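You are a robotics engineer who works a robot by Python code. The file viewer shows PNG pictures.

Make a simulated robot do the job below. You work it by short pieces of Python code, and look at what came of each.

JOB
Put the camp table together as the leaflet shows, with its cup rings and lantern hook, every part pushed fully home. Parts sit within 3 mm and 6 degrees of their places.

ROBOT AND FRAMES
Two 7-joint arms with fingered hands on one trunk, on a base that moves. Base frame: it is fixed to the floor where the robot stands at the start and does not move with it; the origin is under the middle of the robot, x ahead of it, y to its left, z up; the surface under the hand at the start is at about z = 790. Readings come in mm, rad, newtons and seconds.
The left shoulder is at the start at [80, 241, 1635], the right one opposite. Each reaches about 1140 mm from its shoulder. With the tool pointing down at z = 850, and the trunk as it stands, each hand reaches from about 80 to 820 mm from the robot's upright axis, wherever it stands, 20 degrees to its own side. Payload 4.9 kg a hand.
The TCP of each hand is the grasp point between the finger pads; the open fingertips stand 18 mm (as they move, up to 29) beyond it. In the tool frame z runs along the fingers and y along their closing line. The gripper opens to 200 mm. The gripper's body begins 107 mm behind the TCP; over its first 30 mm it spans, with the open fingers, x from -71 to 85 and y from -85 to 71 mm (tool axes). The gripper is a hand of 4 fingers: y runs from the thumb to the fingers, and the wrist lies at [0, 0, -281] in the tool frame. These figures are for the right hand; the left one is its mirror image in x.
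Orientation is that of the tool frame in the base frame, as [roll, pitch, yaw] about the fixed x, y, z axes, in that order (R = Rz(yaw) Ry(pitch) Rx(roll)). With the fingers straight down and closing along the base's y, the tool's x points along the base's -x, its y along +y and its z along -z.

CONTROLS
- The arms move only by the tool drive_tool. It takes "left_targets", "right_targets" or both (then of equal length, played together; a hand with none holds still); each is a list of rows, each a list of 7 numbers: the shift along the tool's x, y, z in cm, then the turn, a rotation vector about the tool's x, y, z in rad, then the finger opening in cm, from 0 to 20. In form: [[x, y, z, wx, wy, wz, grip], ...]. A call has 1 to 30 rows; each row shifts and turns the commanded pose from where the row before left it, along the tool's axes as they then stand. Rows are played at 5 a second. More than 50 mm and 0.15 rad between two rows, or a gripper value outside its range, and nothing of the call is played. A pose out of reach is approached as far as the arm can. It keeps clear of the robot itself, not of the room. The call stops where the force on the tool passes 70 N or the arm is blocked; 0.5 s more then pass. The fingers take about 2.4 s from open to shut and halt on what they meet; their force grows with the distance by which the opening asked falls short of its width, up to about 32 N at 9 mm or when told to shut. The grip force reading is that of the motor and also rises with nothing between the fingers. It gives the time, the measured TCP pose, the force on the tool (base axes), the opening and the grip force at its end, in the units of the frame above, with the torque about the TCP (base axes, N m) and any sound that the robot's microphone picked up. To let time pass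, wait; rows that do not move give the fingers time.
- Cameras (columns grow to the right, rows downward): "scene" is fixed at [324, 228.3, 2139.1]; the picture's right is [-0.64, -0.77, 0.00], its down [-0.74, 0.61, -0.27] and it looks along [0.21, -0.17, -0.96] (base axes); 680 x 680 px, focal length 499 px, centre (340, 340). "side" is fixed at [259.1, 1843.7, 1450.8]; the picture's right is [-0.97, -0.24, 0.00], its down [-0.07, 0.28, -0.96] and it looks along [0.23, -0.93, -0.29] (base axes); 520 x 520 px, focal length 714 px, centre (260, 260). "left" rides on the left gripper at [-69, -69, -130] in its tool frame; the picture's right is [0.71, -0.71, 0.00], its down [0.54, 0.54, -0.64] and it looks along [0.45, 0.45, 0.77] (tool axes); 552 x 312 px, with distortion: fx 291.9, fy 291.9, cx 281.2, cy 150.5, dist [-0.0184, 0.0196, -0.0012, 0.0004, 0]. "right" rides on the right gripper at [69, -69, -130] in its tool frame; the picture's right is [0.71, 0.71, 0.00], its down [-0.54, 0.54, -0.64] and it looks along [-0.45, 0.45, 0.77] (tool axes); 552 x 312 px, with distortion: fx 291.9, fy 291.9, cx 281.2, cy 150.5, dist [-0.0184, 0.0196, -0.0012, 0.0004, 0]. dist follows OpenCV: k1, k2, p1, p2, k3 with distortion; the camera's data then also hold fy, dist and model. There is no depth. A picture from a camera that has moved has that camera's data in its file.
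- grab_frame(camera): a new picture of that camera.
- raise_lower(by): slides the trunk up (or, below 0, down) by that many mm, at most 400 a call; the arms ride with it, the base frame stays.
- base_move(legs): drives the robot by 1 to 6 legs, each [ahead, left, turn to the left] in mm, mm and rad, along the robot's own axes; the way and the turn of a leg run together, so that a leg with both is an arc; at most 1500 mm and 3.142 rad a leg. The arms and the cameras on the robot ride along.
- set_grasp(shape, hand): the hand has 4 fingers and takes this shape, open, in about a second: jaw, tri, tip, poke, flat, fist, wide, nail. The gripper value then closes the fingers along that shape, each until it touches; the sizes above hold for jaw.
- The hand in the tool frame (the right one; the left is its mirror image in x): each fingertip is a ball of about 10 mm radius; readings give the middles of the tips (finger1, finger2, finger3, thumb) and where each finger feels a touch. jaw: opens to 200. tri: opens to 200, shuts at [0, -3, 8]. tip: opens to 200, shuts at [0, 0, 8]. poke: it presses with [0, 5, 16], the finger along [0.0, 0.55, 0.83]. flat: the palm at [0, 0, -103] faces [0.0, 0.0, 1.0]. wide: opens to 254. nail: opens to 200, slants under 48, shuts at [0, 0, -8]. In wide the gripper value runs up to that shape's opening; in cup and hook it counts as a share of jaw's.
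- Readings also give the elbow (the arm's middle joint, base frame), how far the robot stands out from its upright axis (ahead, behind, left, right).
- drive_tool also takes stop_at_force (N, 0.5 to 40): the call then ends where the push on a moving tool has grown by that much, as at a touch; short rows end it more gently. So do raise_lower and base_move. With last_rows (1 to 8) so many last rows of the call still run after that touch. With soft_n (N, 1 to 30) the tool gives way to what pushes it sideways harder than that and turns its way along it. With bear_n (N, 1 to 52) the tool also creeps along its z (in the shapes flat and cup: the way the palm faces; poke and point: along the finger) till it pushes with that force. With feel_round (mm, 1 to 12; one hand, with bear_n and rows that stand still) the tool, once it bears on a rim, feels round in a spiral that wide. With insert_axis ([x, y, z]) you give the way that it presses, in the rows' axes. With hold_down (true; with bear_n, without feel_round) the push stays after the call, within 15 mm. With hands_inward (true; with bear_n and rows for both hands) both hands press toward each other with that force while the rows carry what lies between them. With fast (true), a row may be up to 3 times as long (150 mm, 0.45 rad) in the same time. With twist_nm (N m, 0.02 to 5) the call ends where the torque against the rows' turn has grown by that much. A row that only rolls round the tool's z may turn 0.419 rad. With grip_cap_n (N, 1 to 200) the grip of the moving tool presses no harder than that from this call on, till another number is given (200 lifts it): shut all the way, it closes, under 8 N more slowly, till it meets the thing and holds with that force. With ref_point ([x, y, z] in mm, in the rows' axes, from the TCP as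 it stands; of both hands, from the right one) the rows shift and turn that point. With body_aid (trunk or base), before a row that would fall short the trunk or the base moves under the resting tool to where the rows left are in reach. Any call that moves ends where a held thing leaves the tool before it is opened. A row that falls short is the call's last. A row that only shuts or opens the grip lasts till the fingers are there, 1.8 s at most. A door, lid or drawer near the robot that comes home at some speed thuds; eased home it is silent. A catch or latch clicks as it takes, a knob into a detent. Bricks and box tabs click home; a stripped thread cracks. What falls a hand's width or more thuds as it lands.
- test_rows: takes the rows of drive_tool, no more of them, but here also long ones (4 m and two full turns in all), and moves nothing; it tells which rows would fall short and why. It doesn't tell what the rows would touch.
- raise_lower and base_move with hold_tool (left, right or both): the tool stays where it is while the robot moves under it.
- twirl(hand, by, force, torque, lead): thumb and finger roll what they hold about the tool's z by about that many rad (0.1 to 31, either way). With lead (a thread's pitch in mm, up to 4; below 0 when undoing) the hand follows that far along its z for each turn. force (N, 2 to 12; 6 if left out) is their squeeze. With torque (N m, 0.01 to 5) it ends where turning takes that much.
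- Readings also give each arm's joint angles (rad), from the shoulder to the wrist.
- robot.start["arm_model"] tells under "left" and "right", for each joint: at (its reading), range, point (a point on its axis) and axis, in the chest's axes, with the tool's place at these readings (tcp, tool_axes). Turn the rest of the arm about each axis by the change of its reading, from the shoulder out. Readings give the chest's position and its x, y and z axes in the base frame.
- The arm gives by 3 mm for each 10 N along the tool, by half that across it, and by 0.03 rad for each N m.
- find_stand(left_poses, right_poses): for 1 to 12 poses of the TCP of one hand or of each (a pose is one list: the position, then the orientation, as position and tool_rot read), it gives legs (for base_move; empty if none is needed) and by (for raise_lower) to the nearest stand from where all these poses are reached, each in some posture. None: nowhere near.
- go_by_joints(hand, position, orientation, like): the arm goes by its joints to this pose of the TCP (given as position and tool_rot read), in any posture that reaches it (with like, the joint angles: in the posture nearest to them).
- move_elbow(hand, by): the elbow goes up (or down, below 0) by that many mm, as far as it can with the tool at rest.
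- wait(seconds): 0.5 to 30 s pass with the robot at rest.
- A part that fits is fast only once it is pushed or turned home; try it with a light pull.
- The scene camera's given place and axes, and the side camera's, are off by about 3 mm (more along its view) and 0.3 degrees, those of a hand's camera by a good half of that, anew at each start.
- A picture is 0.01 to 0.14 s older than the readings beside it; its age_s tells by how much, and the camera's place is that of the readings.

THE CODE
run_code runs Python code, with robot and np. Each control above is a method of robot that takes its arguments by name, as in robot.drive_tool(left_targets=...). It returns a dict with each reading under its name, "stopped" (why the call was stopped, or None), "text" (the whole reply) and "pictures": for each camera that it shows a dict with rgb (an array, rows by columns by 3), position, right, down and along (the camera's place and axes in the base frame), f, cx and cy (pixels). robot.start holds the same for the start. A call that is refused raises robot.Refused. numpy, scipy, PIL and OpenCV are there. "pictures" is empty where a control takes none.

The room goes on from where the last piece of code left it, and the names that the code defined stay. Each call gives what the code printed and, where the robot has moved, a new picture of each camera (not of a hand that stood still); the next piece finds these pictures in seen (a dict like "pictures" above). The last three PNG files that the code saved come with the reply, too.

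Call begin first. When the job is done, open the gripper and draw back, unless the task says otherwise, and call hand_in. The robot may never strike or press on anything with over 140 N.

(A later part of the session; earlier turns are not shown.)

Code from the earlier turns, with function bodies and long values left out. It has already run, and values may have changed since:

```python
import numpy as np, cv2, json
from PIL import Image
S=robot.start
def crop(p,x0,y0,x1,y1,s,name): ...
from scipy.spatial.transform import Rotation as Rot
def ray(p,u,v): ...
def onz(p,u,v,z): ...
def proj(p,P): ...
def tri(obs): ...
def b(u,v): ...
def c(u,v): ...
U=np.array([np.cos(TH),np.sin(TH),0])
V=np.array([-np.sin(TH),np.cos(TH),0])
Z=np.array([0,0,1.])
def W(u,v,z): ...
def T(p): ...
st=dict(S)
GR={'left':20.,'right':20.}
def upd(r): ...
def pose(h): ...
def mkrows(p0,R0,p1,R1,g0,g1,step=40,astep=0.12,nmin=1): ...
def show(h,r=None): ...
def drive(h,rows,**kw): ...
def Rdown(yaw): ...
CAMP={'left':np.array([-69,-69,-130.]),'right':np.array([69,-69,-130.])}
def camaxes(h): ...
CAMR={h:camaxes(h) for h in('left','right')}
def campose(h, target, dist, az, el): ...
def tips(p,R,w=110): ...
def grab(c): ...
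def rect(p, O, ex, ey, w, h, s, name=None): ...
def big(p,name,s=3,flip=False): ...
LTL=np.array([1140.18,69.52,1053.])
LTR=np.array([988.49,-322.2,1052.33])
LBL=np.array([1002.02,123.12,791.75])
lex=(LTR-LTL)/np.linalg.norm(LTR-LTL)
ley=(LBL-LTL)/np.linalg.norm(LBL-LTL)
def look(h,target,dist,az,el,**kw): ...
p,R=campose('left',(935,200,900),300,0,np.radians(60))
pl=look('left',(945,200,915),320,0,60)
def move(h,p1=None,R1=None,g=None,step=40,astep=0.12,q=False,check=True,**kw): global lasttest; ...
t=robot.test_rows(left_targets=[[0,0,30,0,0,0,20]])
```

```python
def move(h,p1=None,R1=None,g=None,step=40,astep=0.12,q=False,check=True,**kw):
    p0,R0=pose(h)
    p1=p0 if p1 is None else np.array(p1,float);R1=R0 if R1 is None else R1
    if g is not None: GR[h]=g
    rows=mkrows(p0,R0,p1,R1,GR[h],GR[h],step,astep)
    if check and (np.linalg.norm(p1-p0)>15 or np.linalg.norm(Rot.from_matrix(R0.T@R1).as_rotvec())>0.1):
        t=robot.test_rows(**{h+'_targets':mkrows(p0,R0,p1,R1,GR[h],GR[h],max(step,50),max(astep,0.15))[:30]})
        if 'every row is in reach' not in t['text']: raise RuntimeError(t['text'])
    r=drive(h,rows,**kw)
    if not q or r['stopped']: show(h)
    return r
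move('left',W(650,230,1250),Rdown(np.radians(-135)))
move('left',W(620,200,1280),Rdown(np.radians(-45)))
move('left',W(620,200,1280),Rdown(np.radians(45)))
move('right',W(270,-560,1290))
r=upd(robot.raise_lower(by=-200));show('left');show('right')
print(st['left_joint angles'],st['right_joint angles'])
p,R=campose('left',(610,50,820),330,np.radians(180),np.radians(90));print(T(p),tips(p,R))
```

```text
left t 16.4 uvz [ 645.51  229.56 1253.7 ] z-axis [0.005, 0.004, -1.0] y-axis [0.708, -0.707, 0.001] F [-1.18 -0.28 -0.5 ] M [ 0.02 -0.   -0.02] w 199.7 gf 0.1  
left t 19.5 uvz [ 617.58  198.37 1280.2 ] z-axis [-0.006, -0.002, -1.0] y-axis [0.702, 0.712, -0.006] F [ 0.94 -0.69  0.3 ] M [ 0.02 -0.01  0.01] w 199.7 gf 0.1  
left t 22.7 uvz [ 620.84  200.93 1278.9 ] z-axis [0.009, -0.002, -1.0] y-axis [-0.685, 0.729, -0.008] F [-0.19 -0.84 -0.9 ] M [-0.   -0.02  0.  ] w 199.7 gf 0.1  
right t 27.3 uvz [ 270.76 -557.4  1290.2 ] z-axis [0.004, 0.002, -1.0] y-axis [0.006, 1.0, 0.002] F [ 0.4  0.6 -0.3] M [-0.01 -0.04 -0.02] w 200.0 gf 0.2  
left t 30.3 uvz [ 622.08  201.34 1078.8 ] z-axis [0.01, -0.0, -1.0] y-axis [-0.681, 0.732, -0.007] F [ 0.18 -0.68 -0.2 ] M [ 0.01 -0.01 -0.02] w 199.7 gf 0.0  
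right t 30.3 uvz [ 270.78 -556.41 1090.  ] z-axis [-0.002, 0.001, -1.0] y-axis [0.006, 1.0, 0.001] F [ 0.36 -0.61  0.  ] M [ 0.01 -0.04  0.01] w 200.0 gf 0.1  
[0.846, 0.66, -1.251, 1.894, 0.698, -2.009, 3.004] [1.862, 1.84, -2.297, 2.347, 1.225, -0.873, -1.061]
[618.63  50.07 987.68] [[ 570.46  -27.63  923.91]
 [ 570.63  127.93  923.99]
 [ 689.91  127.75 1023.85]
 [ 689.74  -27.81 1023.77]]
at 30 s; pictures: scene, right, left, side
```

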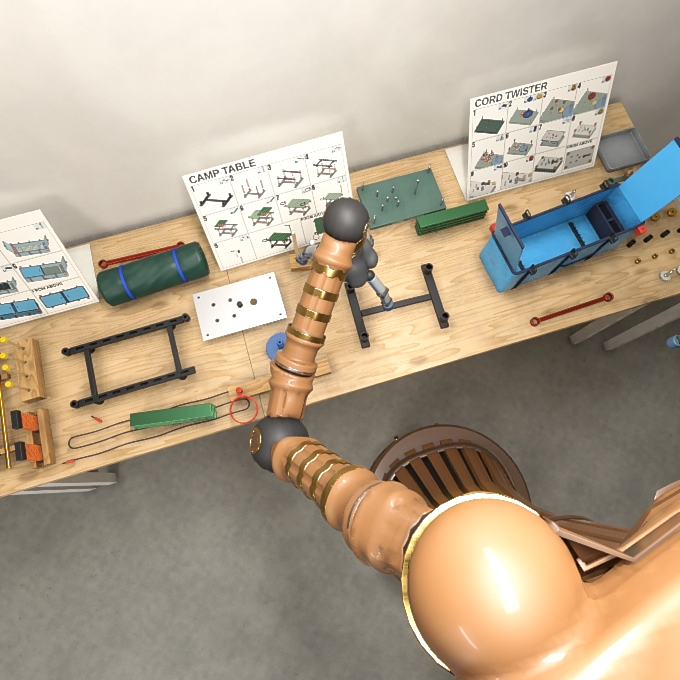

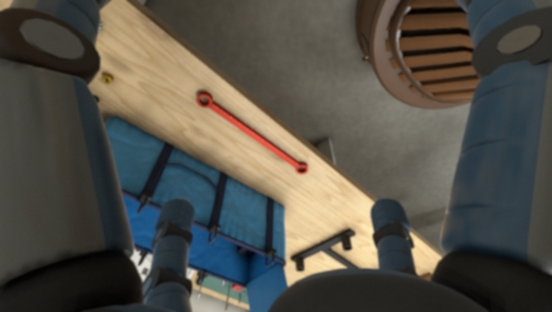

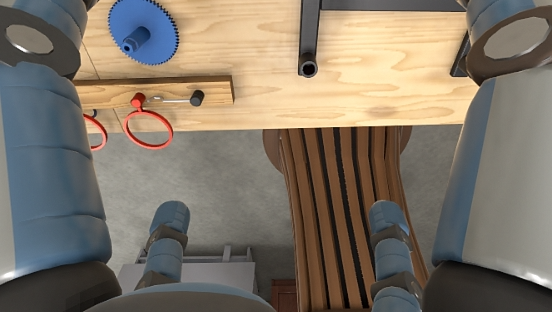

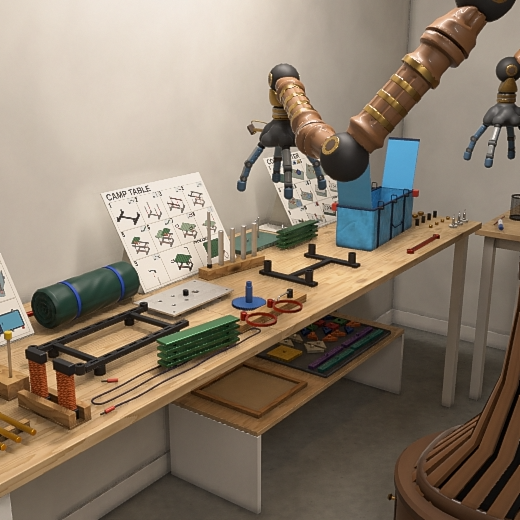

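```python
PICS={}
def top(p,u0,u1,v0,v1,z,s,name):
    # plan view: up=+u, left=+v
    return rect(p,W(u1,v1,z),-V,-U,v1-v0,u1-u0,s,name)
PICS['b1']=look('left',(620,50,820),380,170,90)
print(st['left_joint angles'])
big(PICS['b1'],'a.png')
```

```text
left t 32.2 uvz [ 628.47   48.14 1038.8 ] z-axis [0.633, -0.107, -0.767] y-axis [-0.416, 0.789, -0.453] F [-0.05 -0.13 -0.3 ] M [-0.01  0.02 -0.01] w 199.7 gf 0.0  
[1.309, 0.276, -1.902, 2.107, -0.068, -1.391, 2.871]
at 32 s; pictures: scene, left, side, a.png
```

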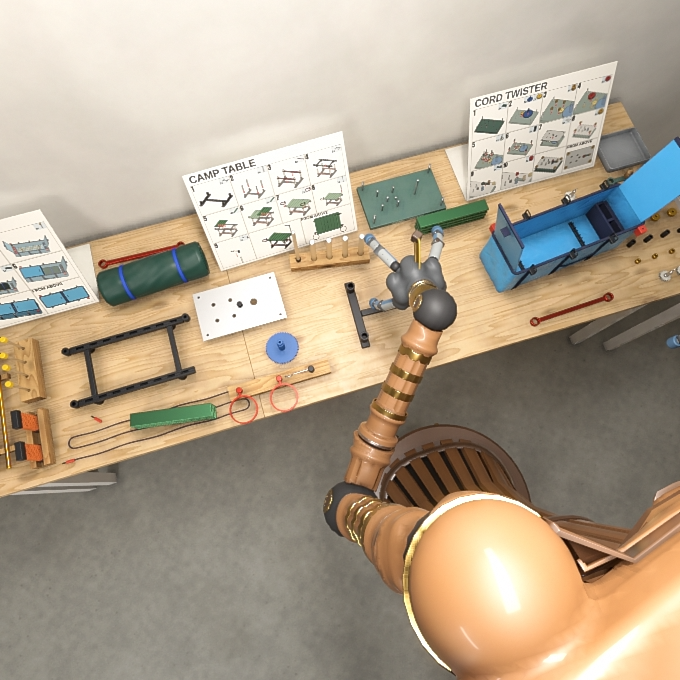

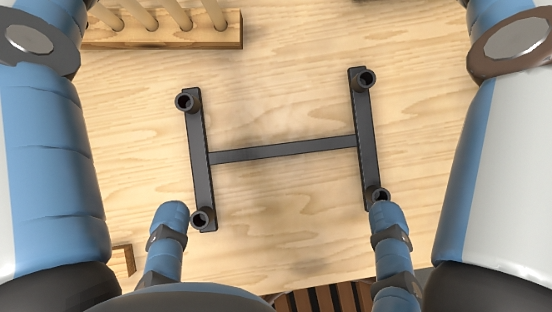

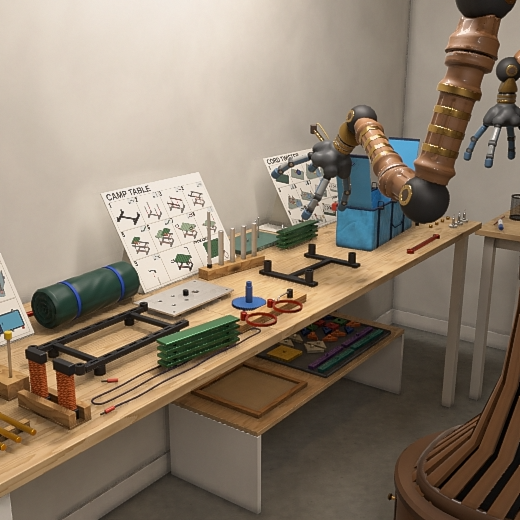

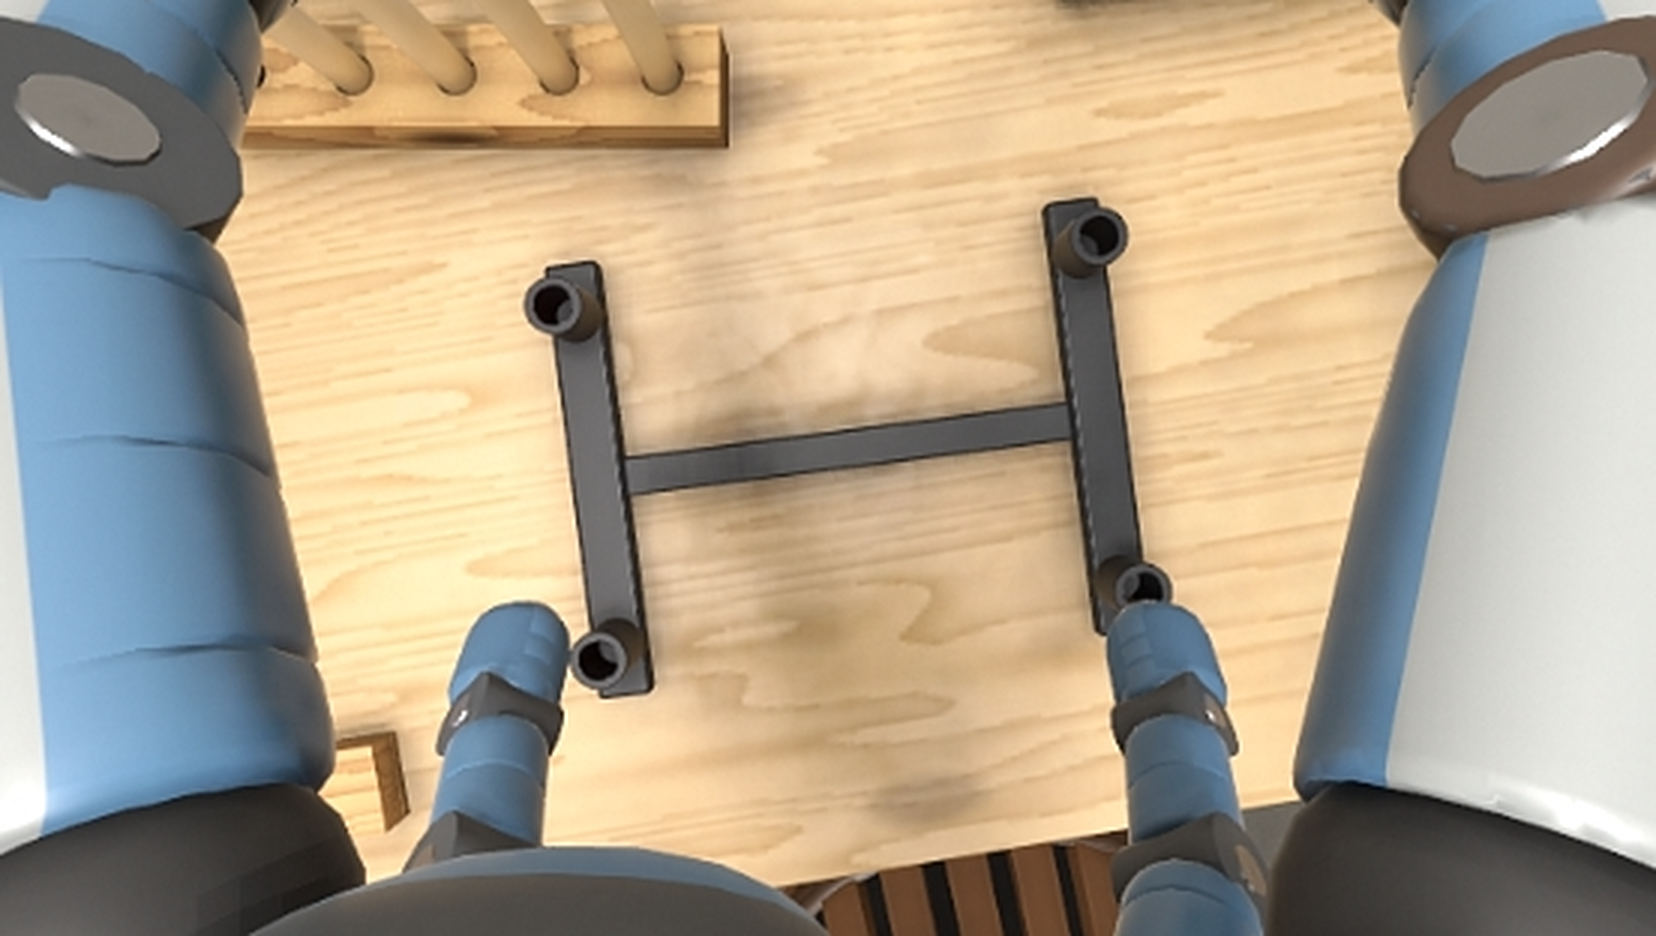

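```python
def snap(h,name):
    p=grab(h);p=dict(p);p['tcp'],p['R']=pose(h);p['hand']=h;PICS[name]=p;return p
PICS['b1']=dict(PICS['b1']);PICS['b1']['tcp'],PICS['b1']['R']=pose('left');PICS['b1']['hand']='left'
def view(name,target,dist,az,el,h='left',**kw):
    p,R=campose(h,target,dist,np.radians(az),np.radians(el))
    move(h,p,R,q=True,**kw);return snap(h,name)
views=[('b2',(780,170,850),400,160,90),('b3',(640,60,820),360,135,75),('b4',(640,50,820),380,90,65),('b5',(660,60,820),380,45,60),('b6',(690,70,820),380,0,55),('b7',(660,50,820),380,-45,60),('b8',(630,20,820),380,-90,60)]
for n,t,d,az,el in views:
    p,R=campose('left',t,d,np.radians(az),np.radians(el));print(n,T(p),tips(p,R)[:,2].min())
for n,t,d,az,el in views:
    view(n,t,d,az,el);print(n,st['left_joint angles'])
def sheet(names,name,s=1.5,cols=2):
    ims=[cv2.resize(np.asarray(PICS[n]['rgb']).astype(np.uint8),None,fx=s,fy=s,interpolation=cv2.INTER_CUBIC) for n in names]
    while len(ims)%cols: ims.append(np.zeros_like(ims[0]))
    Image.fromarray(np.vstack([np.hstack(ims[i:i+cols]) for i in range(0,len(ims),cols)])).save(name)
sheet(['b2','b3','b4','b5'],'a.png');sheet(['b6','b7','b8'],'b.png')
```

```text
b2 [ 788.14  167.11 1087.68] 1023.910280216926
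b3 [ 682.12   17.98 1008.71] 959.5806476225097
b4 [ 640.07  -49.82 1013.64] 976.1955600038568
b5 [ 577.8  -22.3 1004.2] 973.0388956060077
b6 [558.07  69.93 993.36] 968.717512805185
b7 [ 577.7  132.2 1004.2] 973.0388956060077
b8 [ 629.93  136.32 1004.2 ] 973.0388956060077
b2 [0.904, 0.536, -1.229, 1.822, 0.445, -1.272, 2.513]
b3 [0.738, 0.576, -1.379, 1.782, 0.588, -1.414, 2.358]
b4 [0.496, 0.82, -1.417, 1.632, 0.953, -1.496, 1.806]
b5 [0.518, 0.923, -1.585, 1.682, 1.087, -1.564, 1.155]
b6 [0.672, 1.059, -1.799, 1.817, 1.094, -1.524, 0.443]
b7 [0.66, 1.222, -1.887, 1.778, 1.223, -1.506, -0.36]
b8 [0.569, 1.325, -1.962, 1.7, 1.199, -1.396, -1.105]
at 46 s; pictures: scene, left, side, a.png, b.png
```

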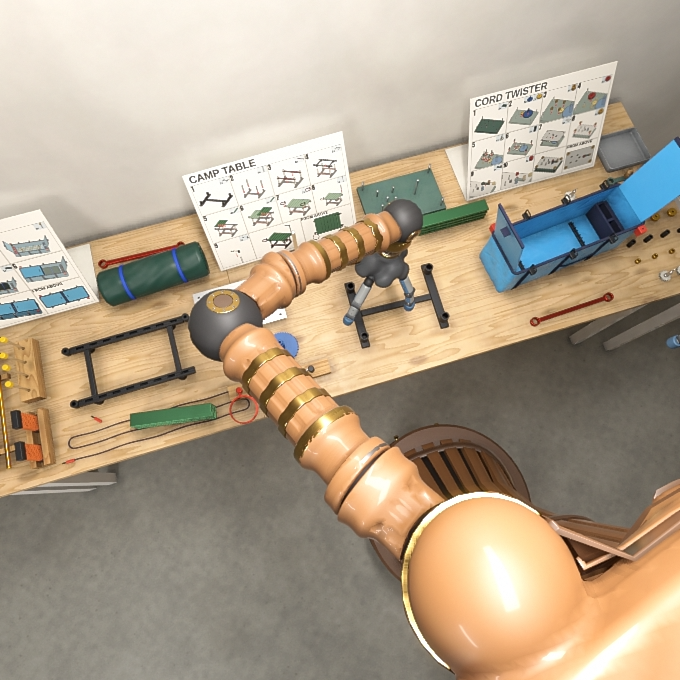

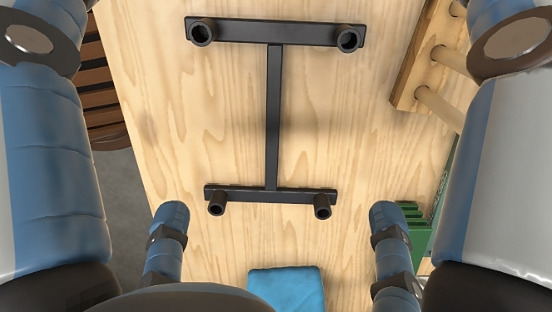

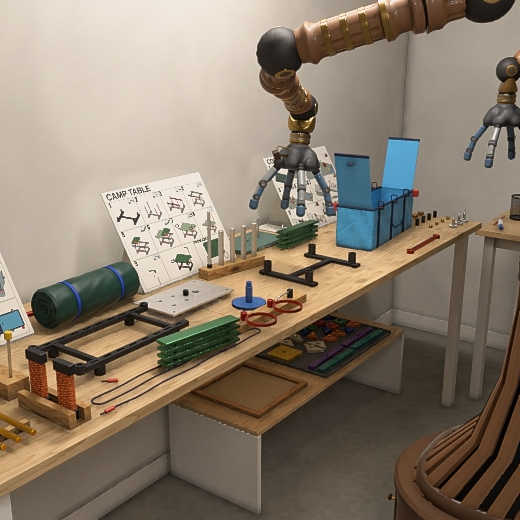

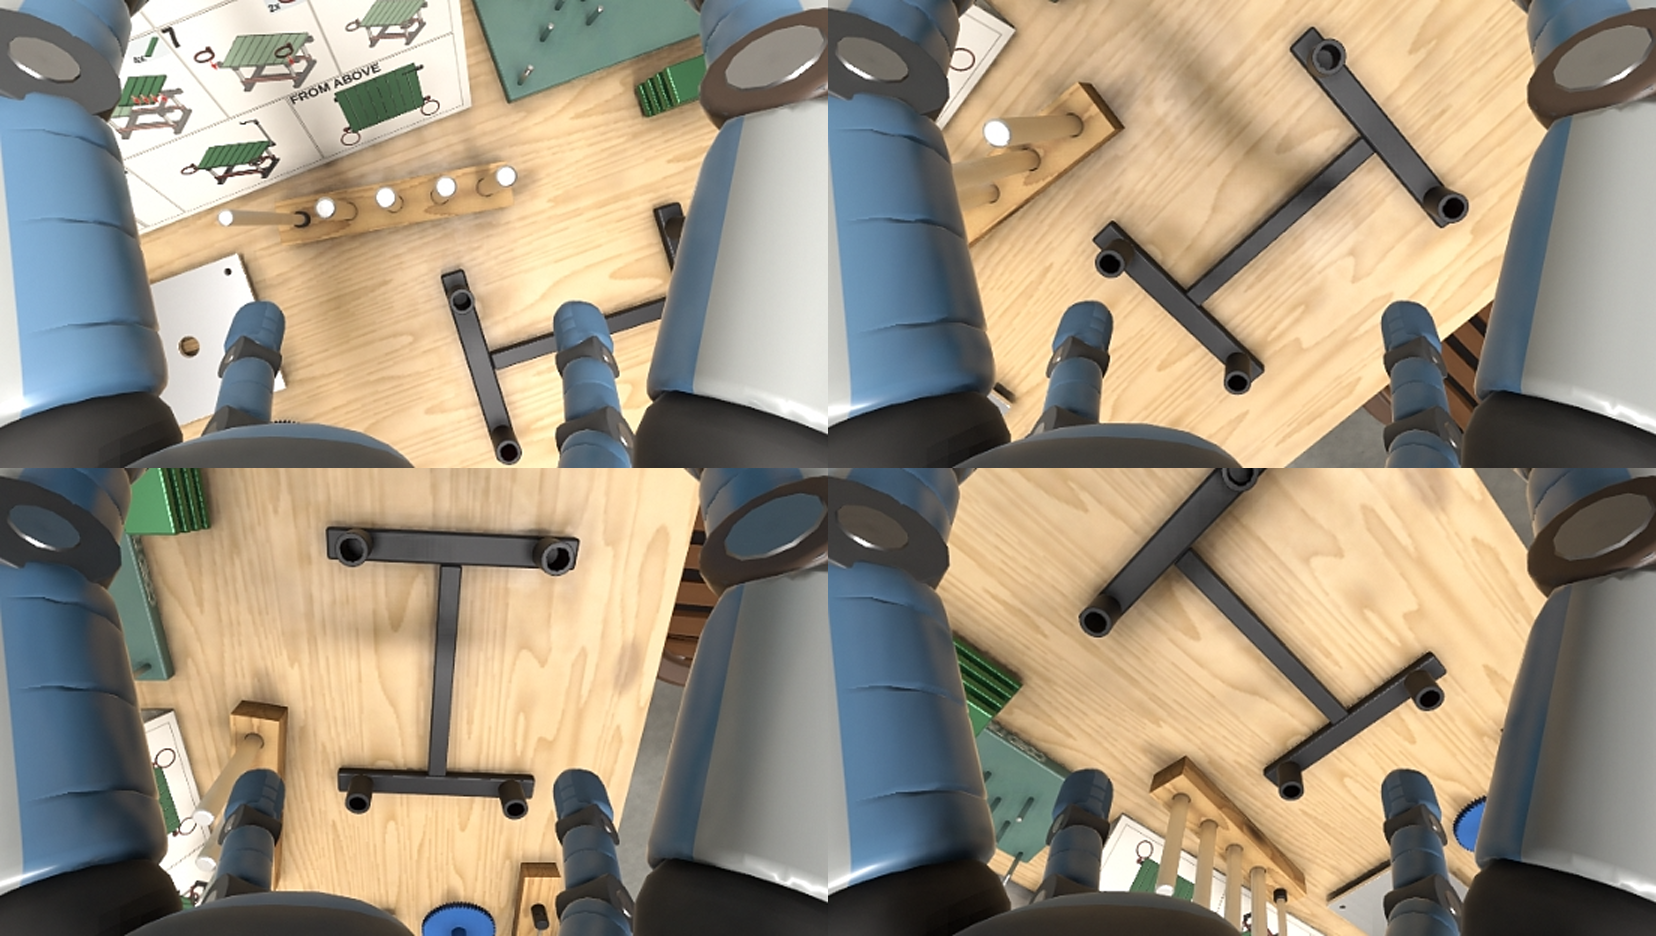

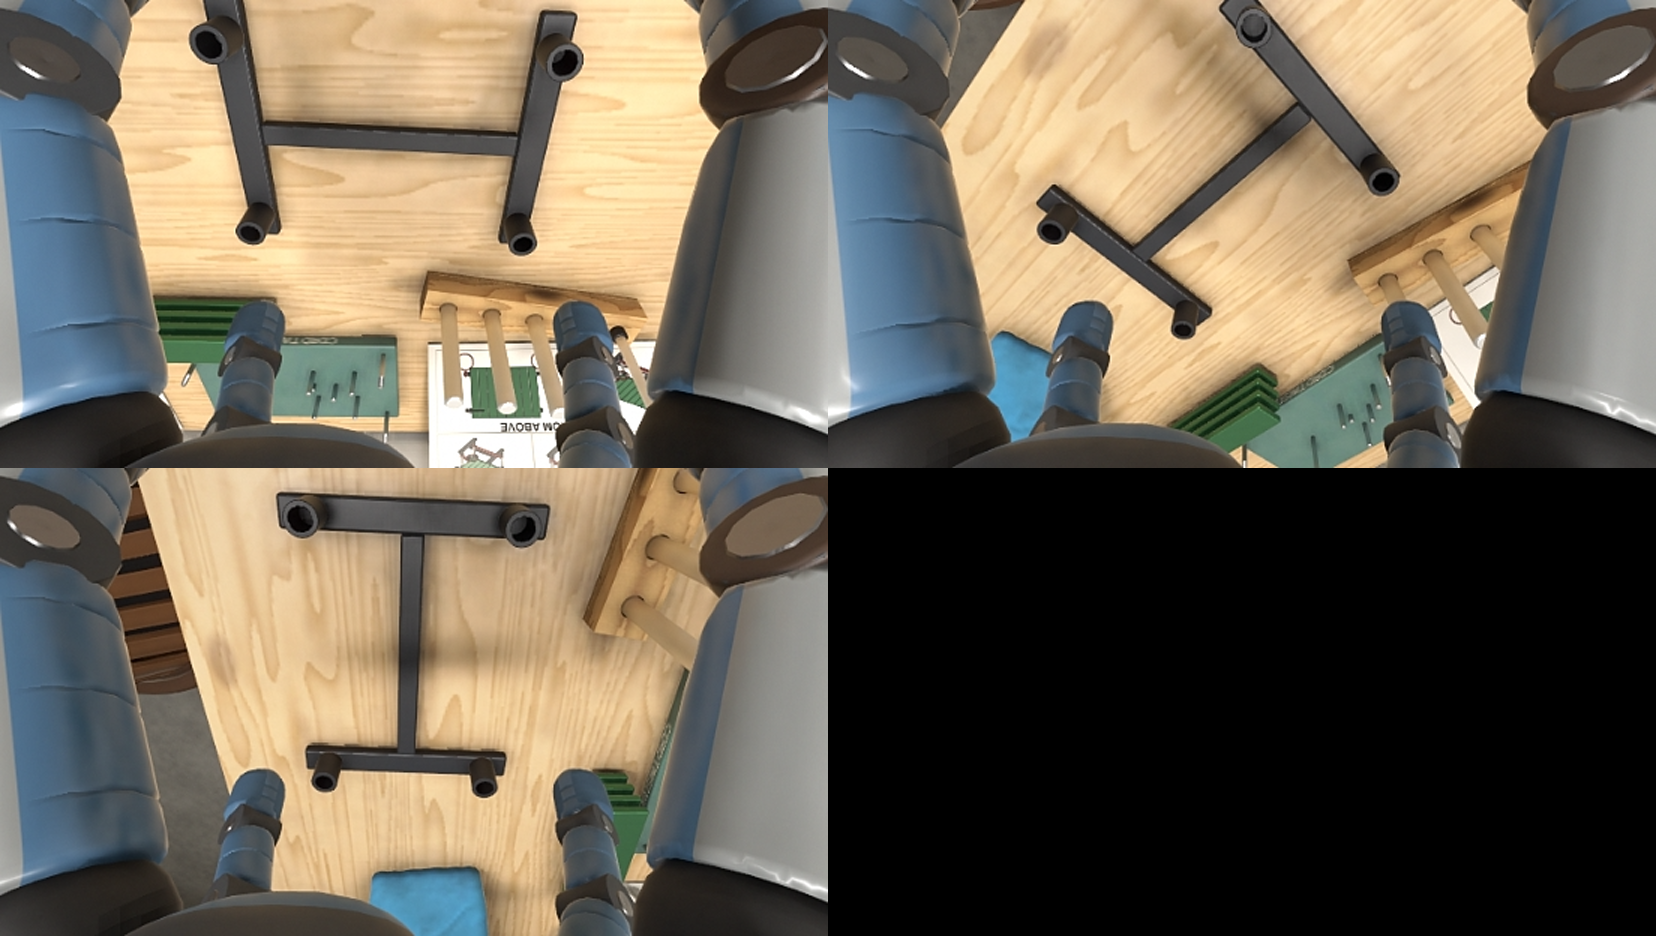

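```python
from scipy.optimize import least_squares
def woodmask(p):
    a=np.asarray(p['rgb']).astype(float)
    r,g,b_=a[...,0],a[...,1],a[...,2]
    m=(r>170)&(r-b_>35)&(r-g<55)&(r-g>5)
    return cv2.erode(m.astype(np.uint8),np.ones((5,5),np.uint8))
def plan(p,u0,u1,v0,v1,z,s):
    im=top(p,u0,u1,v0,v1,z,s,None).astype(np.float32)
    q=dict(p);q['rgb']=np.repeat(woodmask(p)[...,None]*255,3,2)
    m=top(q,u0,u1,v0,v1,z,s,None)[...,0]>250
    g=np.log(im[...,2]+10)
    mf=m.astype(np.float32)
    lo=cv2.GaussianBlur(g*mf,(0,0),6)/(cv2.GaussianBlur(mf,(0,0),6)+1e-6)
    return cv2.GaussianBlur((g-lo)*mf,(0,0),1.0),m
def matches(names,u0,u1,v0,v1,z=790,s=1.,hw=20,sr=8,stepp=22,getp=None):
    getp=getp or (lambda n:PICS[n])
    PL={n:plan(getp(n),u0,u1,v0,v1,z,s) for n in names};out=[]
    for i,a in enumerate(names):
        for b_ in names[i+1:]:
            A,mA=PL[a];B,mB=PL[b_]
            for y in range(hw+sr,A.shape[0]-hw-sr,stepp):
                for x in range(hw+sr,A.shape[1]-hw-sr,stepp):
                    if mA[y-hw:y+hw+1,x-hw:x+hw+1].mean()<.99 or mB[y-hw-3:y+hw+4,x-hw-3:x+hw+4].mean()<.99: continue
                    t=A[y-hw:y+hw+1,x-hw:x+hw+1]
                    c_=cv2.matchTemplate(B[y-hw-sr:y+hw+sr+1,x-hw-sr:x+hw+sr+1],t,cv2.TM_CCOEFF_NORMED)
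                    iy,ix=np.unravel_index(c_.argmax(),c_.shape)
                    if c_.max()<.8 or min(iy,ix)==0 or max(iy,ix)==2*sr: continue
                    n=c_[iy-1:iy+2,ix-1:ix+2]
                    H=-np.array([[n[1,0]-2*n[1,1]+n[1,2],(n[2,2]+n[0,0]-n[0,2]-n[2,0])/4],[0,n[0,1]-2*n[1,1]+n[2,1]]]);H[1,0]=H[0,1]
                    ev=np.linalg.eigvalsh(H)
                    if ev[0]<0.015: continue
                    d=np.linalg.solve(H,np.array([(n[1,2]-n[1,0])/2,(n[2,1]-n[0,1])/2]))
                    if abs(d).max()>1: continue
                    f=lambda x,y:W(u1-(y+.5)/s,v1-(x+.5)/s,z)
                    out.append((a,proj(getp(a),f(x,y))[0],b_,proj(getp(b_),f(x+ix-sr+d[0],y+iy-sr+d[1]))[0]))
    return out
names=['b%d'%i for i in range(1,9)]
M=matches(names,425,860,-230,330)
from collections import Counter
print(len(M),Counter((m[0],m[2]) for m in M))
def nrm(p,uv):
    K=np.array([[p['f'],0,p['cx']],[0,p['fy'],p['cy']],[0,0,1]])
    xy=cv2.undistortPoints(np.array(uv,float).reshape(-1,1,2),K,np.array(p['dist']))[:,0]
    return np.c_[xy,np.ones(len(xy))]
def camRt(p):
    Rc=np.stack([p['right'],p['down'],p['along']],1);u_,s_,v_=np.linalg.svd(Rc);return u_@v_,np.array(p['position'],float)
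def calib(M,names,sp=0.4,sa=0.0015):
    idx={n:i for i,n in enumerate(names)}
    ia=np.array([idx[m[0]] for m in M]);ib=np.array([idx[m[2]] for m in M])
    p0=PICS[names[0]];da=nrm(p0,[m[1] for m in M]);db=nrm(p0,[m[3] for m in M])
    RT=[camRt(PICS[n]) for n in names]
    def cams(x):
        Rs=[];ts=[]
        for i,(R,t) in enumerate(RT):
            e=x[7+6*i:13+6*i]
            Rs.append(Rot.from_rotvec(e[3:]/1000).as_matrix()@R@Rot.from_rotvec(x[3:6]/1000).as_matrix());ts.append(t+R@x[:3]+e[:3])
        return np.array(Rs),np.array(ts)
    def res(x):
        Rs,ts=cams(x);z=790+x[6]
        def g(i,d):
            w=np.einsum('nij,nj->ni',Rs[i],d);return ts[i]+w*((z-ts[i,2])/w[:,2])[:,None]
        r=(g(ia,da)-g(ib,db))[:,:2].ravel()/0.5
        e=x[7:].reshape(-1,6)
        return np.r_[r,x[:3]/2,x[3:6]/3,x[6]/5,(e[:,:3]/sp).ravel(),(e[:,3:]/1000/sa).ravel()]
    o=least_squares(res,np.zeros(7+6*len(names)),loss='soft_l1')
    C=np.linalg.inv(o.jac.T@o.jac)
    print('rms0',np.sqrt(np.mean(res(o.x*0)[:2*len(M)]**2))*.5,'rms',np.sqrt(np.mean(o.fun[:2*len(M)]**2))*.5,'med',np.median(abs(o.fun[:2*len(M)]))*.5)
    print(o.x[:7],np.sqrt(np.diag(C))[:7]);print(o.x[7:].reshape(-1,6))
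    return o.x,cams(o.x)
x,(Rs,ts)=calib(M,names)
```

```text
764 Counter({('b4', 'b5'): 44, ('b1', 'b6'): 41, ('b5', 'b6'): 40, ('b1', 'b5'): 39, ('b1', 'b4'): 35, ('b2', 'b6'): 34, ('b1', 'b2'): 33, ('b4', 'b6'): 32, ('b4', 'b7'): 32, ('b6', 'b7'): 32, ('b1', 'b3'): 31, ('b2', 'b7'): 30, ('b5', 'b7'): 30, ('b1', 'b7'): 29, ('b5', 'b8'): 29, ('b1', 'b8'): 28, ('b4', 'b8'): 26, ('b6', 'b8'): 26, ('b2', 'b4'): 25, ('b2', 'b5'): 25, ('b7', 'b8'): 22, ('b3', 'b5'): 20, ('b2', 'b8'): 17, ('b3', 'b6'): 17, ('b3', 'b4'): 16, ('b3', 'b8'): 15, ('b2', 'b3'): 8, ('b3', 'b7'): 8})
rms0 2.077325690777527 rms 0.16007246348702225 med 0.08689767844646212
[ 1.66 -1.01  1.46 -2.33 -0.53 -0.87  1.14] [0.36 0.57 1.42 0.74 0.99 1.88 1.43]
[[-0.09  0.29  0.09 -0.2  -0.83 -1.68]
 [-0.01 -0.21 -0.06 -0.19 -0.53  0.95]
 [ 0.18 -0.28 -0.05  1.78 -2.66  0.42]
 [ 0.14 -0.13 -1.06 -0.32  0.08  0.14]
 [-0.16  0.67  0.55  3.02 -1.11 -0.53]
 [ 0.13 -0.17  0.52  0.45 -1.04  0.56]
 [ 0.09  0.42 -0.55  1.87 -0.48  0.62]
 [-0.33 -0.19  0.07 -0.03  1.1  -0.03]]
at 46 s; pictures: none, as the robot has not moved
```

```python
CAL={'left':x[:6].copy(),'right':np.zeros(6)}
def setcam(p,R,t):
    q=dict(p);q['right'],q['down'],q['along']=R.T;q['position']=t;return q
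def corr(p,h):
    R,t=camRt(p);c_=CAL[h]
    return setcam(p,R@Rot.from_rotvec(c_[3:]/1000).as_matrix(),t+R@c_[:3])
RAW=dict(PICS)
for i,n in enumerate(names): PICS[n]=setcam(RAW[n],Rs[i],ts[i])
def snap(h,name):
    p=dict(grab(h));p['tcp'],p['R']=pose(h);p['hand']=h;RAW[name]=p;PICS[name]=corr(p,h);return PICS[name]
def P2(n,X,Y,q,s=1.5):
    return (PICS[n],(X-(q%2)*552*s+.5)/s-.5,(Y-(q//2)*312*s+.5)/s-.5)
SK={}
SK['FL']=tri([P2('b3',1109,263,1),P2('b4',357,803,2),P2('b5',1290,790,3),P2('b6',521,243,0),P2('b7',1382,180,1),P2('b8',522,529,2),P2('b2',461,300,0)])
SK['NL']=tri([P2('b3',1237,382,1),P2('b4',515,808,2),P2('b5',1428,697,3),P2('b6',565,62,0),P2('b7',1251,26,1),P2('b8',300,517,2)])
SK['FR']=tri([P2('b3',1327,56,1),P2('b4',352,549,2),P2('b5',1096,621,3),P2('b6',250,231,0),P2('b7',1183,328,1),P2('b8',484,787,2)])
SK['NR']=tri([P2('b3',1452,207,1),P2('b4',556,557,2),P2('b6',208,44,0),P2('b7',1052,229,1),P2('b8',324,780,2)])
for k,v in SK.items(): print(k,T(v[0]),np.array(v[1]))
print('leg4',T(tri([P2('b2',506,176,0),P2('b3',996,132,1),P2('b4',204,818,2),P2('b5',1165,890,3),P2('b6',454,404,0)])[0]))
print('leg3',T(tri([P2('b2',446,187,0),P2('b4',204,862,2),P2('b6',507,408,0)])[0]))
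def tiles(items,name,half=20,s=6,cols=8):
    ims=[]
    for n,c_ in items:
        im=top(PICS[n],c_[0]-half,c_[0]+half,c_[1]-half,c_[1]+half,c_[2],s,None).copy()
        im=(255*(im/255.)**0.6).astype(np.uint8)
        m=im.shape[0]//2;cv2.drawMarker(im,(m,m),(255,0,0),cv2.MARKER_CROSS,14,1);cv2.putText(im,n,(3,14),0,.5,(0,0,255),1);ims.append(im)
    while len(ims)%cols: ims.append(np.zeros_like(ims[0]))
    Image.fromarray(np.vstack([np.hstack(ims[i:i+cols]) for i in range(0,len(ims),cols)])).save(name)
tiles([(n,T(SK[k][0])) for k in SK for n in names],'a.png',s=5)
```

```text
FL [699.66 157.6  834.1 ] [0.6  0.82 0.73 0.93 0.92 0.64 0.63]
NL [549.72 164.57 833.51] [0.26 0.1  0.83 0.92 1.62 0.57]
FR [689.17 -71.27 833.57] [0.82 0.43 0.24 0.6  0.24 0.67]
NR [539.82 -65.16 832.3 ] [0.5  0.51 1.02 0.85 0.26]
leg4 [792.25  98.69 924.64]
leg3 [800.5  142.38 923.84]
at 46 s; pictures: a.png
```

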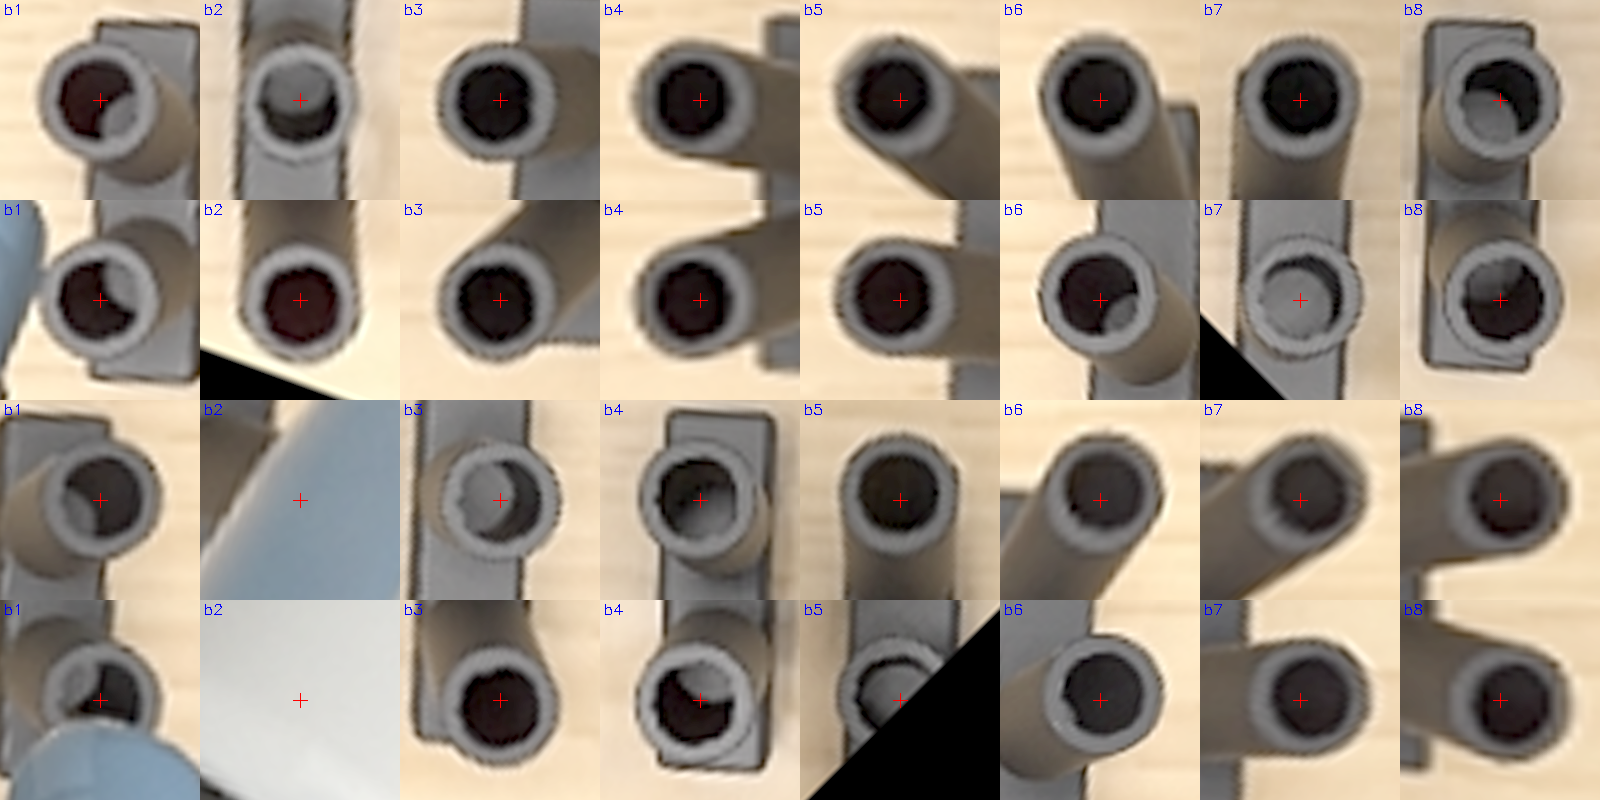

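```python
def fitcirc(n,c0,r,sign=1,rng=3,ch=None,z=None,arc=None):
    # best horizontal circle near c0 (uvz); sign=+1: brighter outside
    p=PICS[n];s=8;h=r+rng+4
    im=top(p,c0[0]-h,c0[0]+h,c0[1]-h,c0[1]+h,c0[2] if z is None else z,s,None).astype(np.float32)
    g=np.sqrt(im.mean(2)+4) if ch is None else ch(im)
    m=g.shape[0]/2-.5;a=np.linspace(0,2*np.pi,72,endpoint=False)
    from scipy.ndimage import map_coordinates as mc
    def sc_(q):
        du,dv,rr=q;y=m-du*s;x=m-dv*s
        o=mc(g,[y+(rr+.8)*s*np.sin(a),x+(rr+.8)*s*np.cos(a)],order=1);i=mc(g,[y+(rr-.8)*s*np.sin(a),x+(rr-.8)*s*np.cos(a)],order=1)
        d=sign*(o-i);return -np.mean(np.sign(d)*np.sqrt(abs(d)))
    best=min(((sc_((a_,b_,r)),a_,b_) for a_ in np.arange(-rng,rng+.1,.5) for b_ in np.arange(-rng,rng+.1,.5)))
    from scipy.optimize import minimize
    x0=np.array([best[1],best[2],r]);o=minimize(sc_,x0,method='Nelder-Mead',options=dict(initial_simplex=np.vstack([x0,x0+.3*np.eye(3)]),xatol=.02))
    return np.array([c0[0]+o.x[0],c0[1]+o.x[1],c0[2] if z is None else z]),o.x[2],-o.fun
def tric(ns,c0,r,sign=1,**kw):
    obs=[];rs=[]
    for n in ns:
        c_,rr,q=fitcirc(n,c0,r,sign,**kw);obs.append((PICS[n],*proj(PICS[n],W(*c_))[0]));rs.append(rr)
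    X,e=tri(obs);return T(X),np.array(e),np.array(rs)
for k,ns in dict(FL=names,NL=names,FR=['b1','b3','b4','b5','b6','b7','b8'],NR=['b3','b4','b6','b7','b8']).items():
    print(k,*tric(ns,T(SK[k][0]),8.2))
RY=np.radians(-135-10)
move('left',W(680,150,1100),Rdown(RY))
move('left',W(740,150,1060),Rdown(RY))
snap('left','l1')
move('left',g=4)
move('left',g=4)
print(st['left_fingertips'])
snap('left','l2');big(PICS['l1'],'a.png')
```

```text
FL [699.35 157.67 835.75] [0.28 0.25 0.11 0.04 0.16 0.04 0.08 0.19] [8.13 8.31 7.9  7.58 7.61 7.82 7.98 8.38]
NL [550.09 164.23 835.62] [0.15 0.2  0.1  0.09 0.08 0.06 0.17 0.24] [8.19 7.91 7.93 7.77 7.91 8.28 8.57 8.38]
FR [689.11 -71.01 835.92] [0.05 0.2  0.2  0.2  0.05 0.16 0.18] [8.21 8.44 8.3  8.09 7.95 7.77 7.86]
NR [540.12 -64.53 835.74] [0.16 0.13 0.24 0.1  0.02] [8.08 8.31 8.24 7.95 7.86]
left t 48.7 uvz [ 679.96  152.59 1100.9 ] z-axis [-0.001, -0.005, -1.0] y-axis [0.581, -0.814, 0.004] F [-0.04  0.09  0.  ] M [ 0.01  0.02 -0.03] w 199.7 gf 0.1  
left t 49.5 uvz [ 740.63  149.56 1057.7 ] z-axis [-0.003, 0.005, -1.0] y-axis [0.573, -0.82, -0.006] F [-0.4  0.7  0.2] M [ 0.01 -0.01 -0.01] w 199.7 gf 0.1  
left t 53.0 uvz [ 740.14  149.68 1058.2 ] z-axis [0.0, 0.005, -1.0] y-axis [0.574, -0.819, -0.004] F [-0.1 -0.8 -0.8] M [-0.02 -0.01 -0.04] w 40.9 gf 0.0  
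left t 53.3 uvz [ 740.14  149.68 1058.2 ] z-axis [0.0, 0.005, -1.0] y-axis [0.574, -0.819, -0.004] F [-0.38 -0.92  0.1 ] M [-0.    0.03 -0.02] w 40.7 gf 0.1  
[[-30.6, 0.7, 7.7], [-0.1, 29.2, 7.4], [30.2, -0.3, 7.9], [0.7, -29.9, 8.6]]
at 53 s; pictures: scene, left, side, a.png
```

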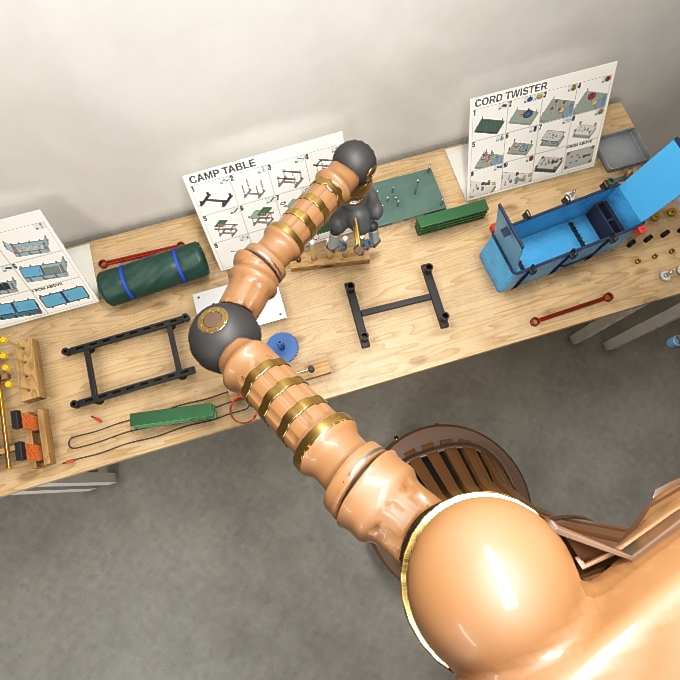

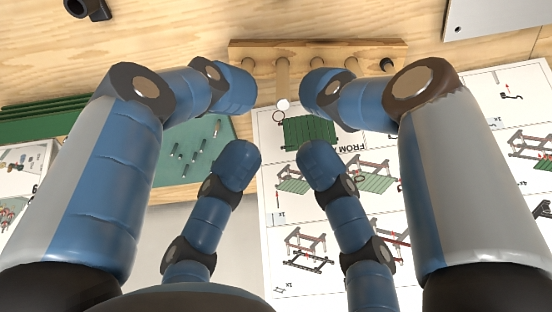

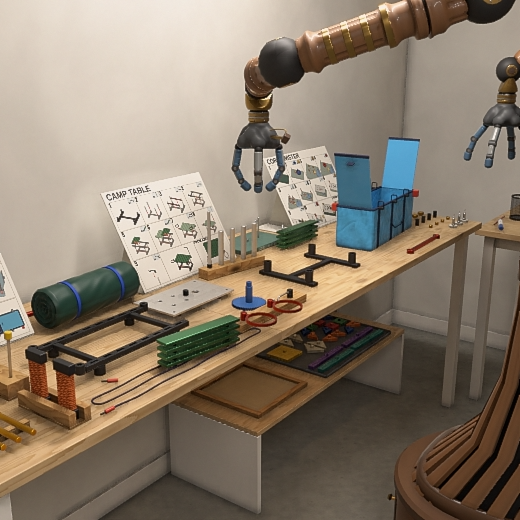

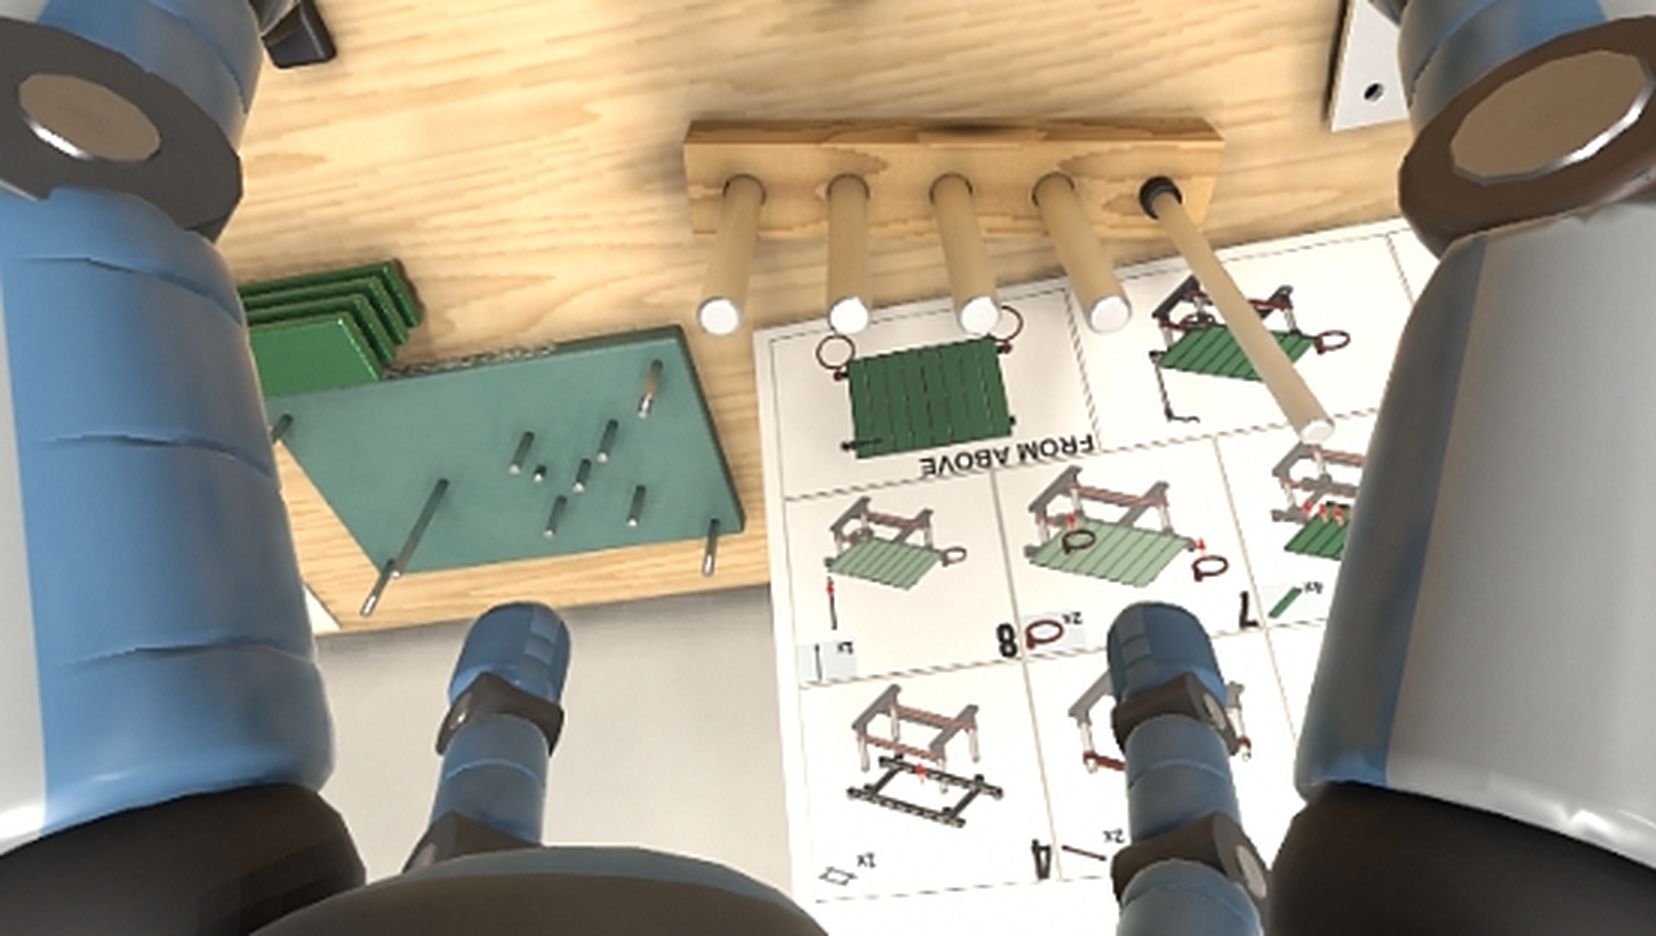

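```python
def recal(names,box,**kw):
    global PICS
    keep=PICS;PICS={n:corr(RAW[n],RAW[n]['hand']) for n in names}
    M=matches(names,*box,**kw)
    PICS={n:RAW[n] for n in names}
    x,(Rs,ts)=calib(M,names)
    PICS=keep
    for i,n in enumerate(names): PICS[n]=setcam(RAW[n],Rs[i],ts[i])
    return x
move('left',g=20,q=True)
view('l3',(640,100,820),560,-10,62)
view('l4',(560,120,820),330,-10,62)
view('l5',(780,180,880),330,-10,70)
names2=names+['l1','l3','l4','l5']
x=recal(names2,(425,860,-230,330));CAL['left']=x[:6].copy()
for k,ns in dict(FL=names,NL=names,FR=['b1','b3','b4','b5','b6','b7','b8'],NR=['b3','b4','b6','b7','b8']).items():
    print(k,*tric(ns,T(SK[k][0])+[0,0,2],8.2))
sheet(['l3','l4','l5'],'a.png')
```

```text
rms0 1.9256029983321115 rms 0.14532174084328406 med 0.08045910299114212
[ 1.8  -1.23  1.28 -2.71 -0.62 -0.16  0.46] [0.3  0.49 1.15 0.61 0.83 1.41 1.21]
[[-0.26  0.57  0.16 -0.13 -1.1  -1.83]
 [ 0.03 -0.22  0.25  0.29 -1.47  0.55]
 [ 0.11 -0.23 -0.01  1.92 -3.14  0.17]
 [-0.01 -0.2  -1.04 -0.42 -0.18 -0.02]
 [-0.35  0.69  0.55  2.85 -1.09 -0.68]
 [-0.01 -0.14  0.65  0.75 -0.58  0.54]
 [ 0.01  0.71 -0.52  2.12 -0.28  0.3 ]
 [-0.42  0.06  0.09  0.33  1.08 -0.26]
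 [ 0.17 -0.49 -0.53 -0.04 -0.5  -0.5 ]
 [-0.05 -0.14 -0.91 -0.66 -1.14  0.84]
 [ 0.9  -0.31 -0.03  0.71 -0.7   0.28]
 [ 0.18  0.49  0.48  0.66  0.4   1.42]]
FL [699.48 157.98 835.2 ] [0.27 0.22 0.08 0.04 0.17 0.05 0.06 0.22] [8.1  8.31 7.86 7.56 7.56 7.76 7.94 8.34]
NL [549.9  164.7  835.01] [0.18 0.24 0.1  0.11 0.09 0.07 0.19 0.24] [8.16 7.89 7.89 7.73 7.86 8.22 8.51 8.32]
FR [689.02 -71.22 835.33] [0.06 0.19 0.2  0.19 0.08 0.15 0.15] [8.15 8.4  8.26 8.06 7.87 7.71 7.83]
NR [539.71 -64.6  835.12] [0.17 0.12 0.19 0.04 0.01] [8.05 8.27 8.19 7.93 7.78]
at 61 s; pictures: scene, left, side, a.png
```

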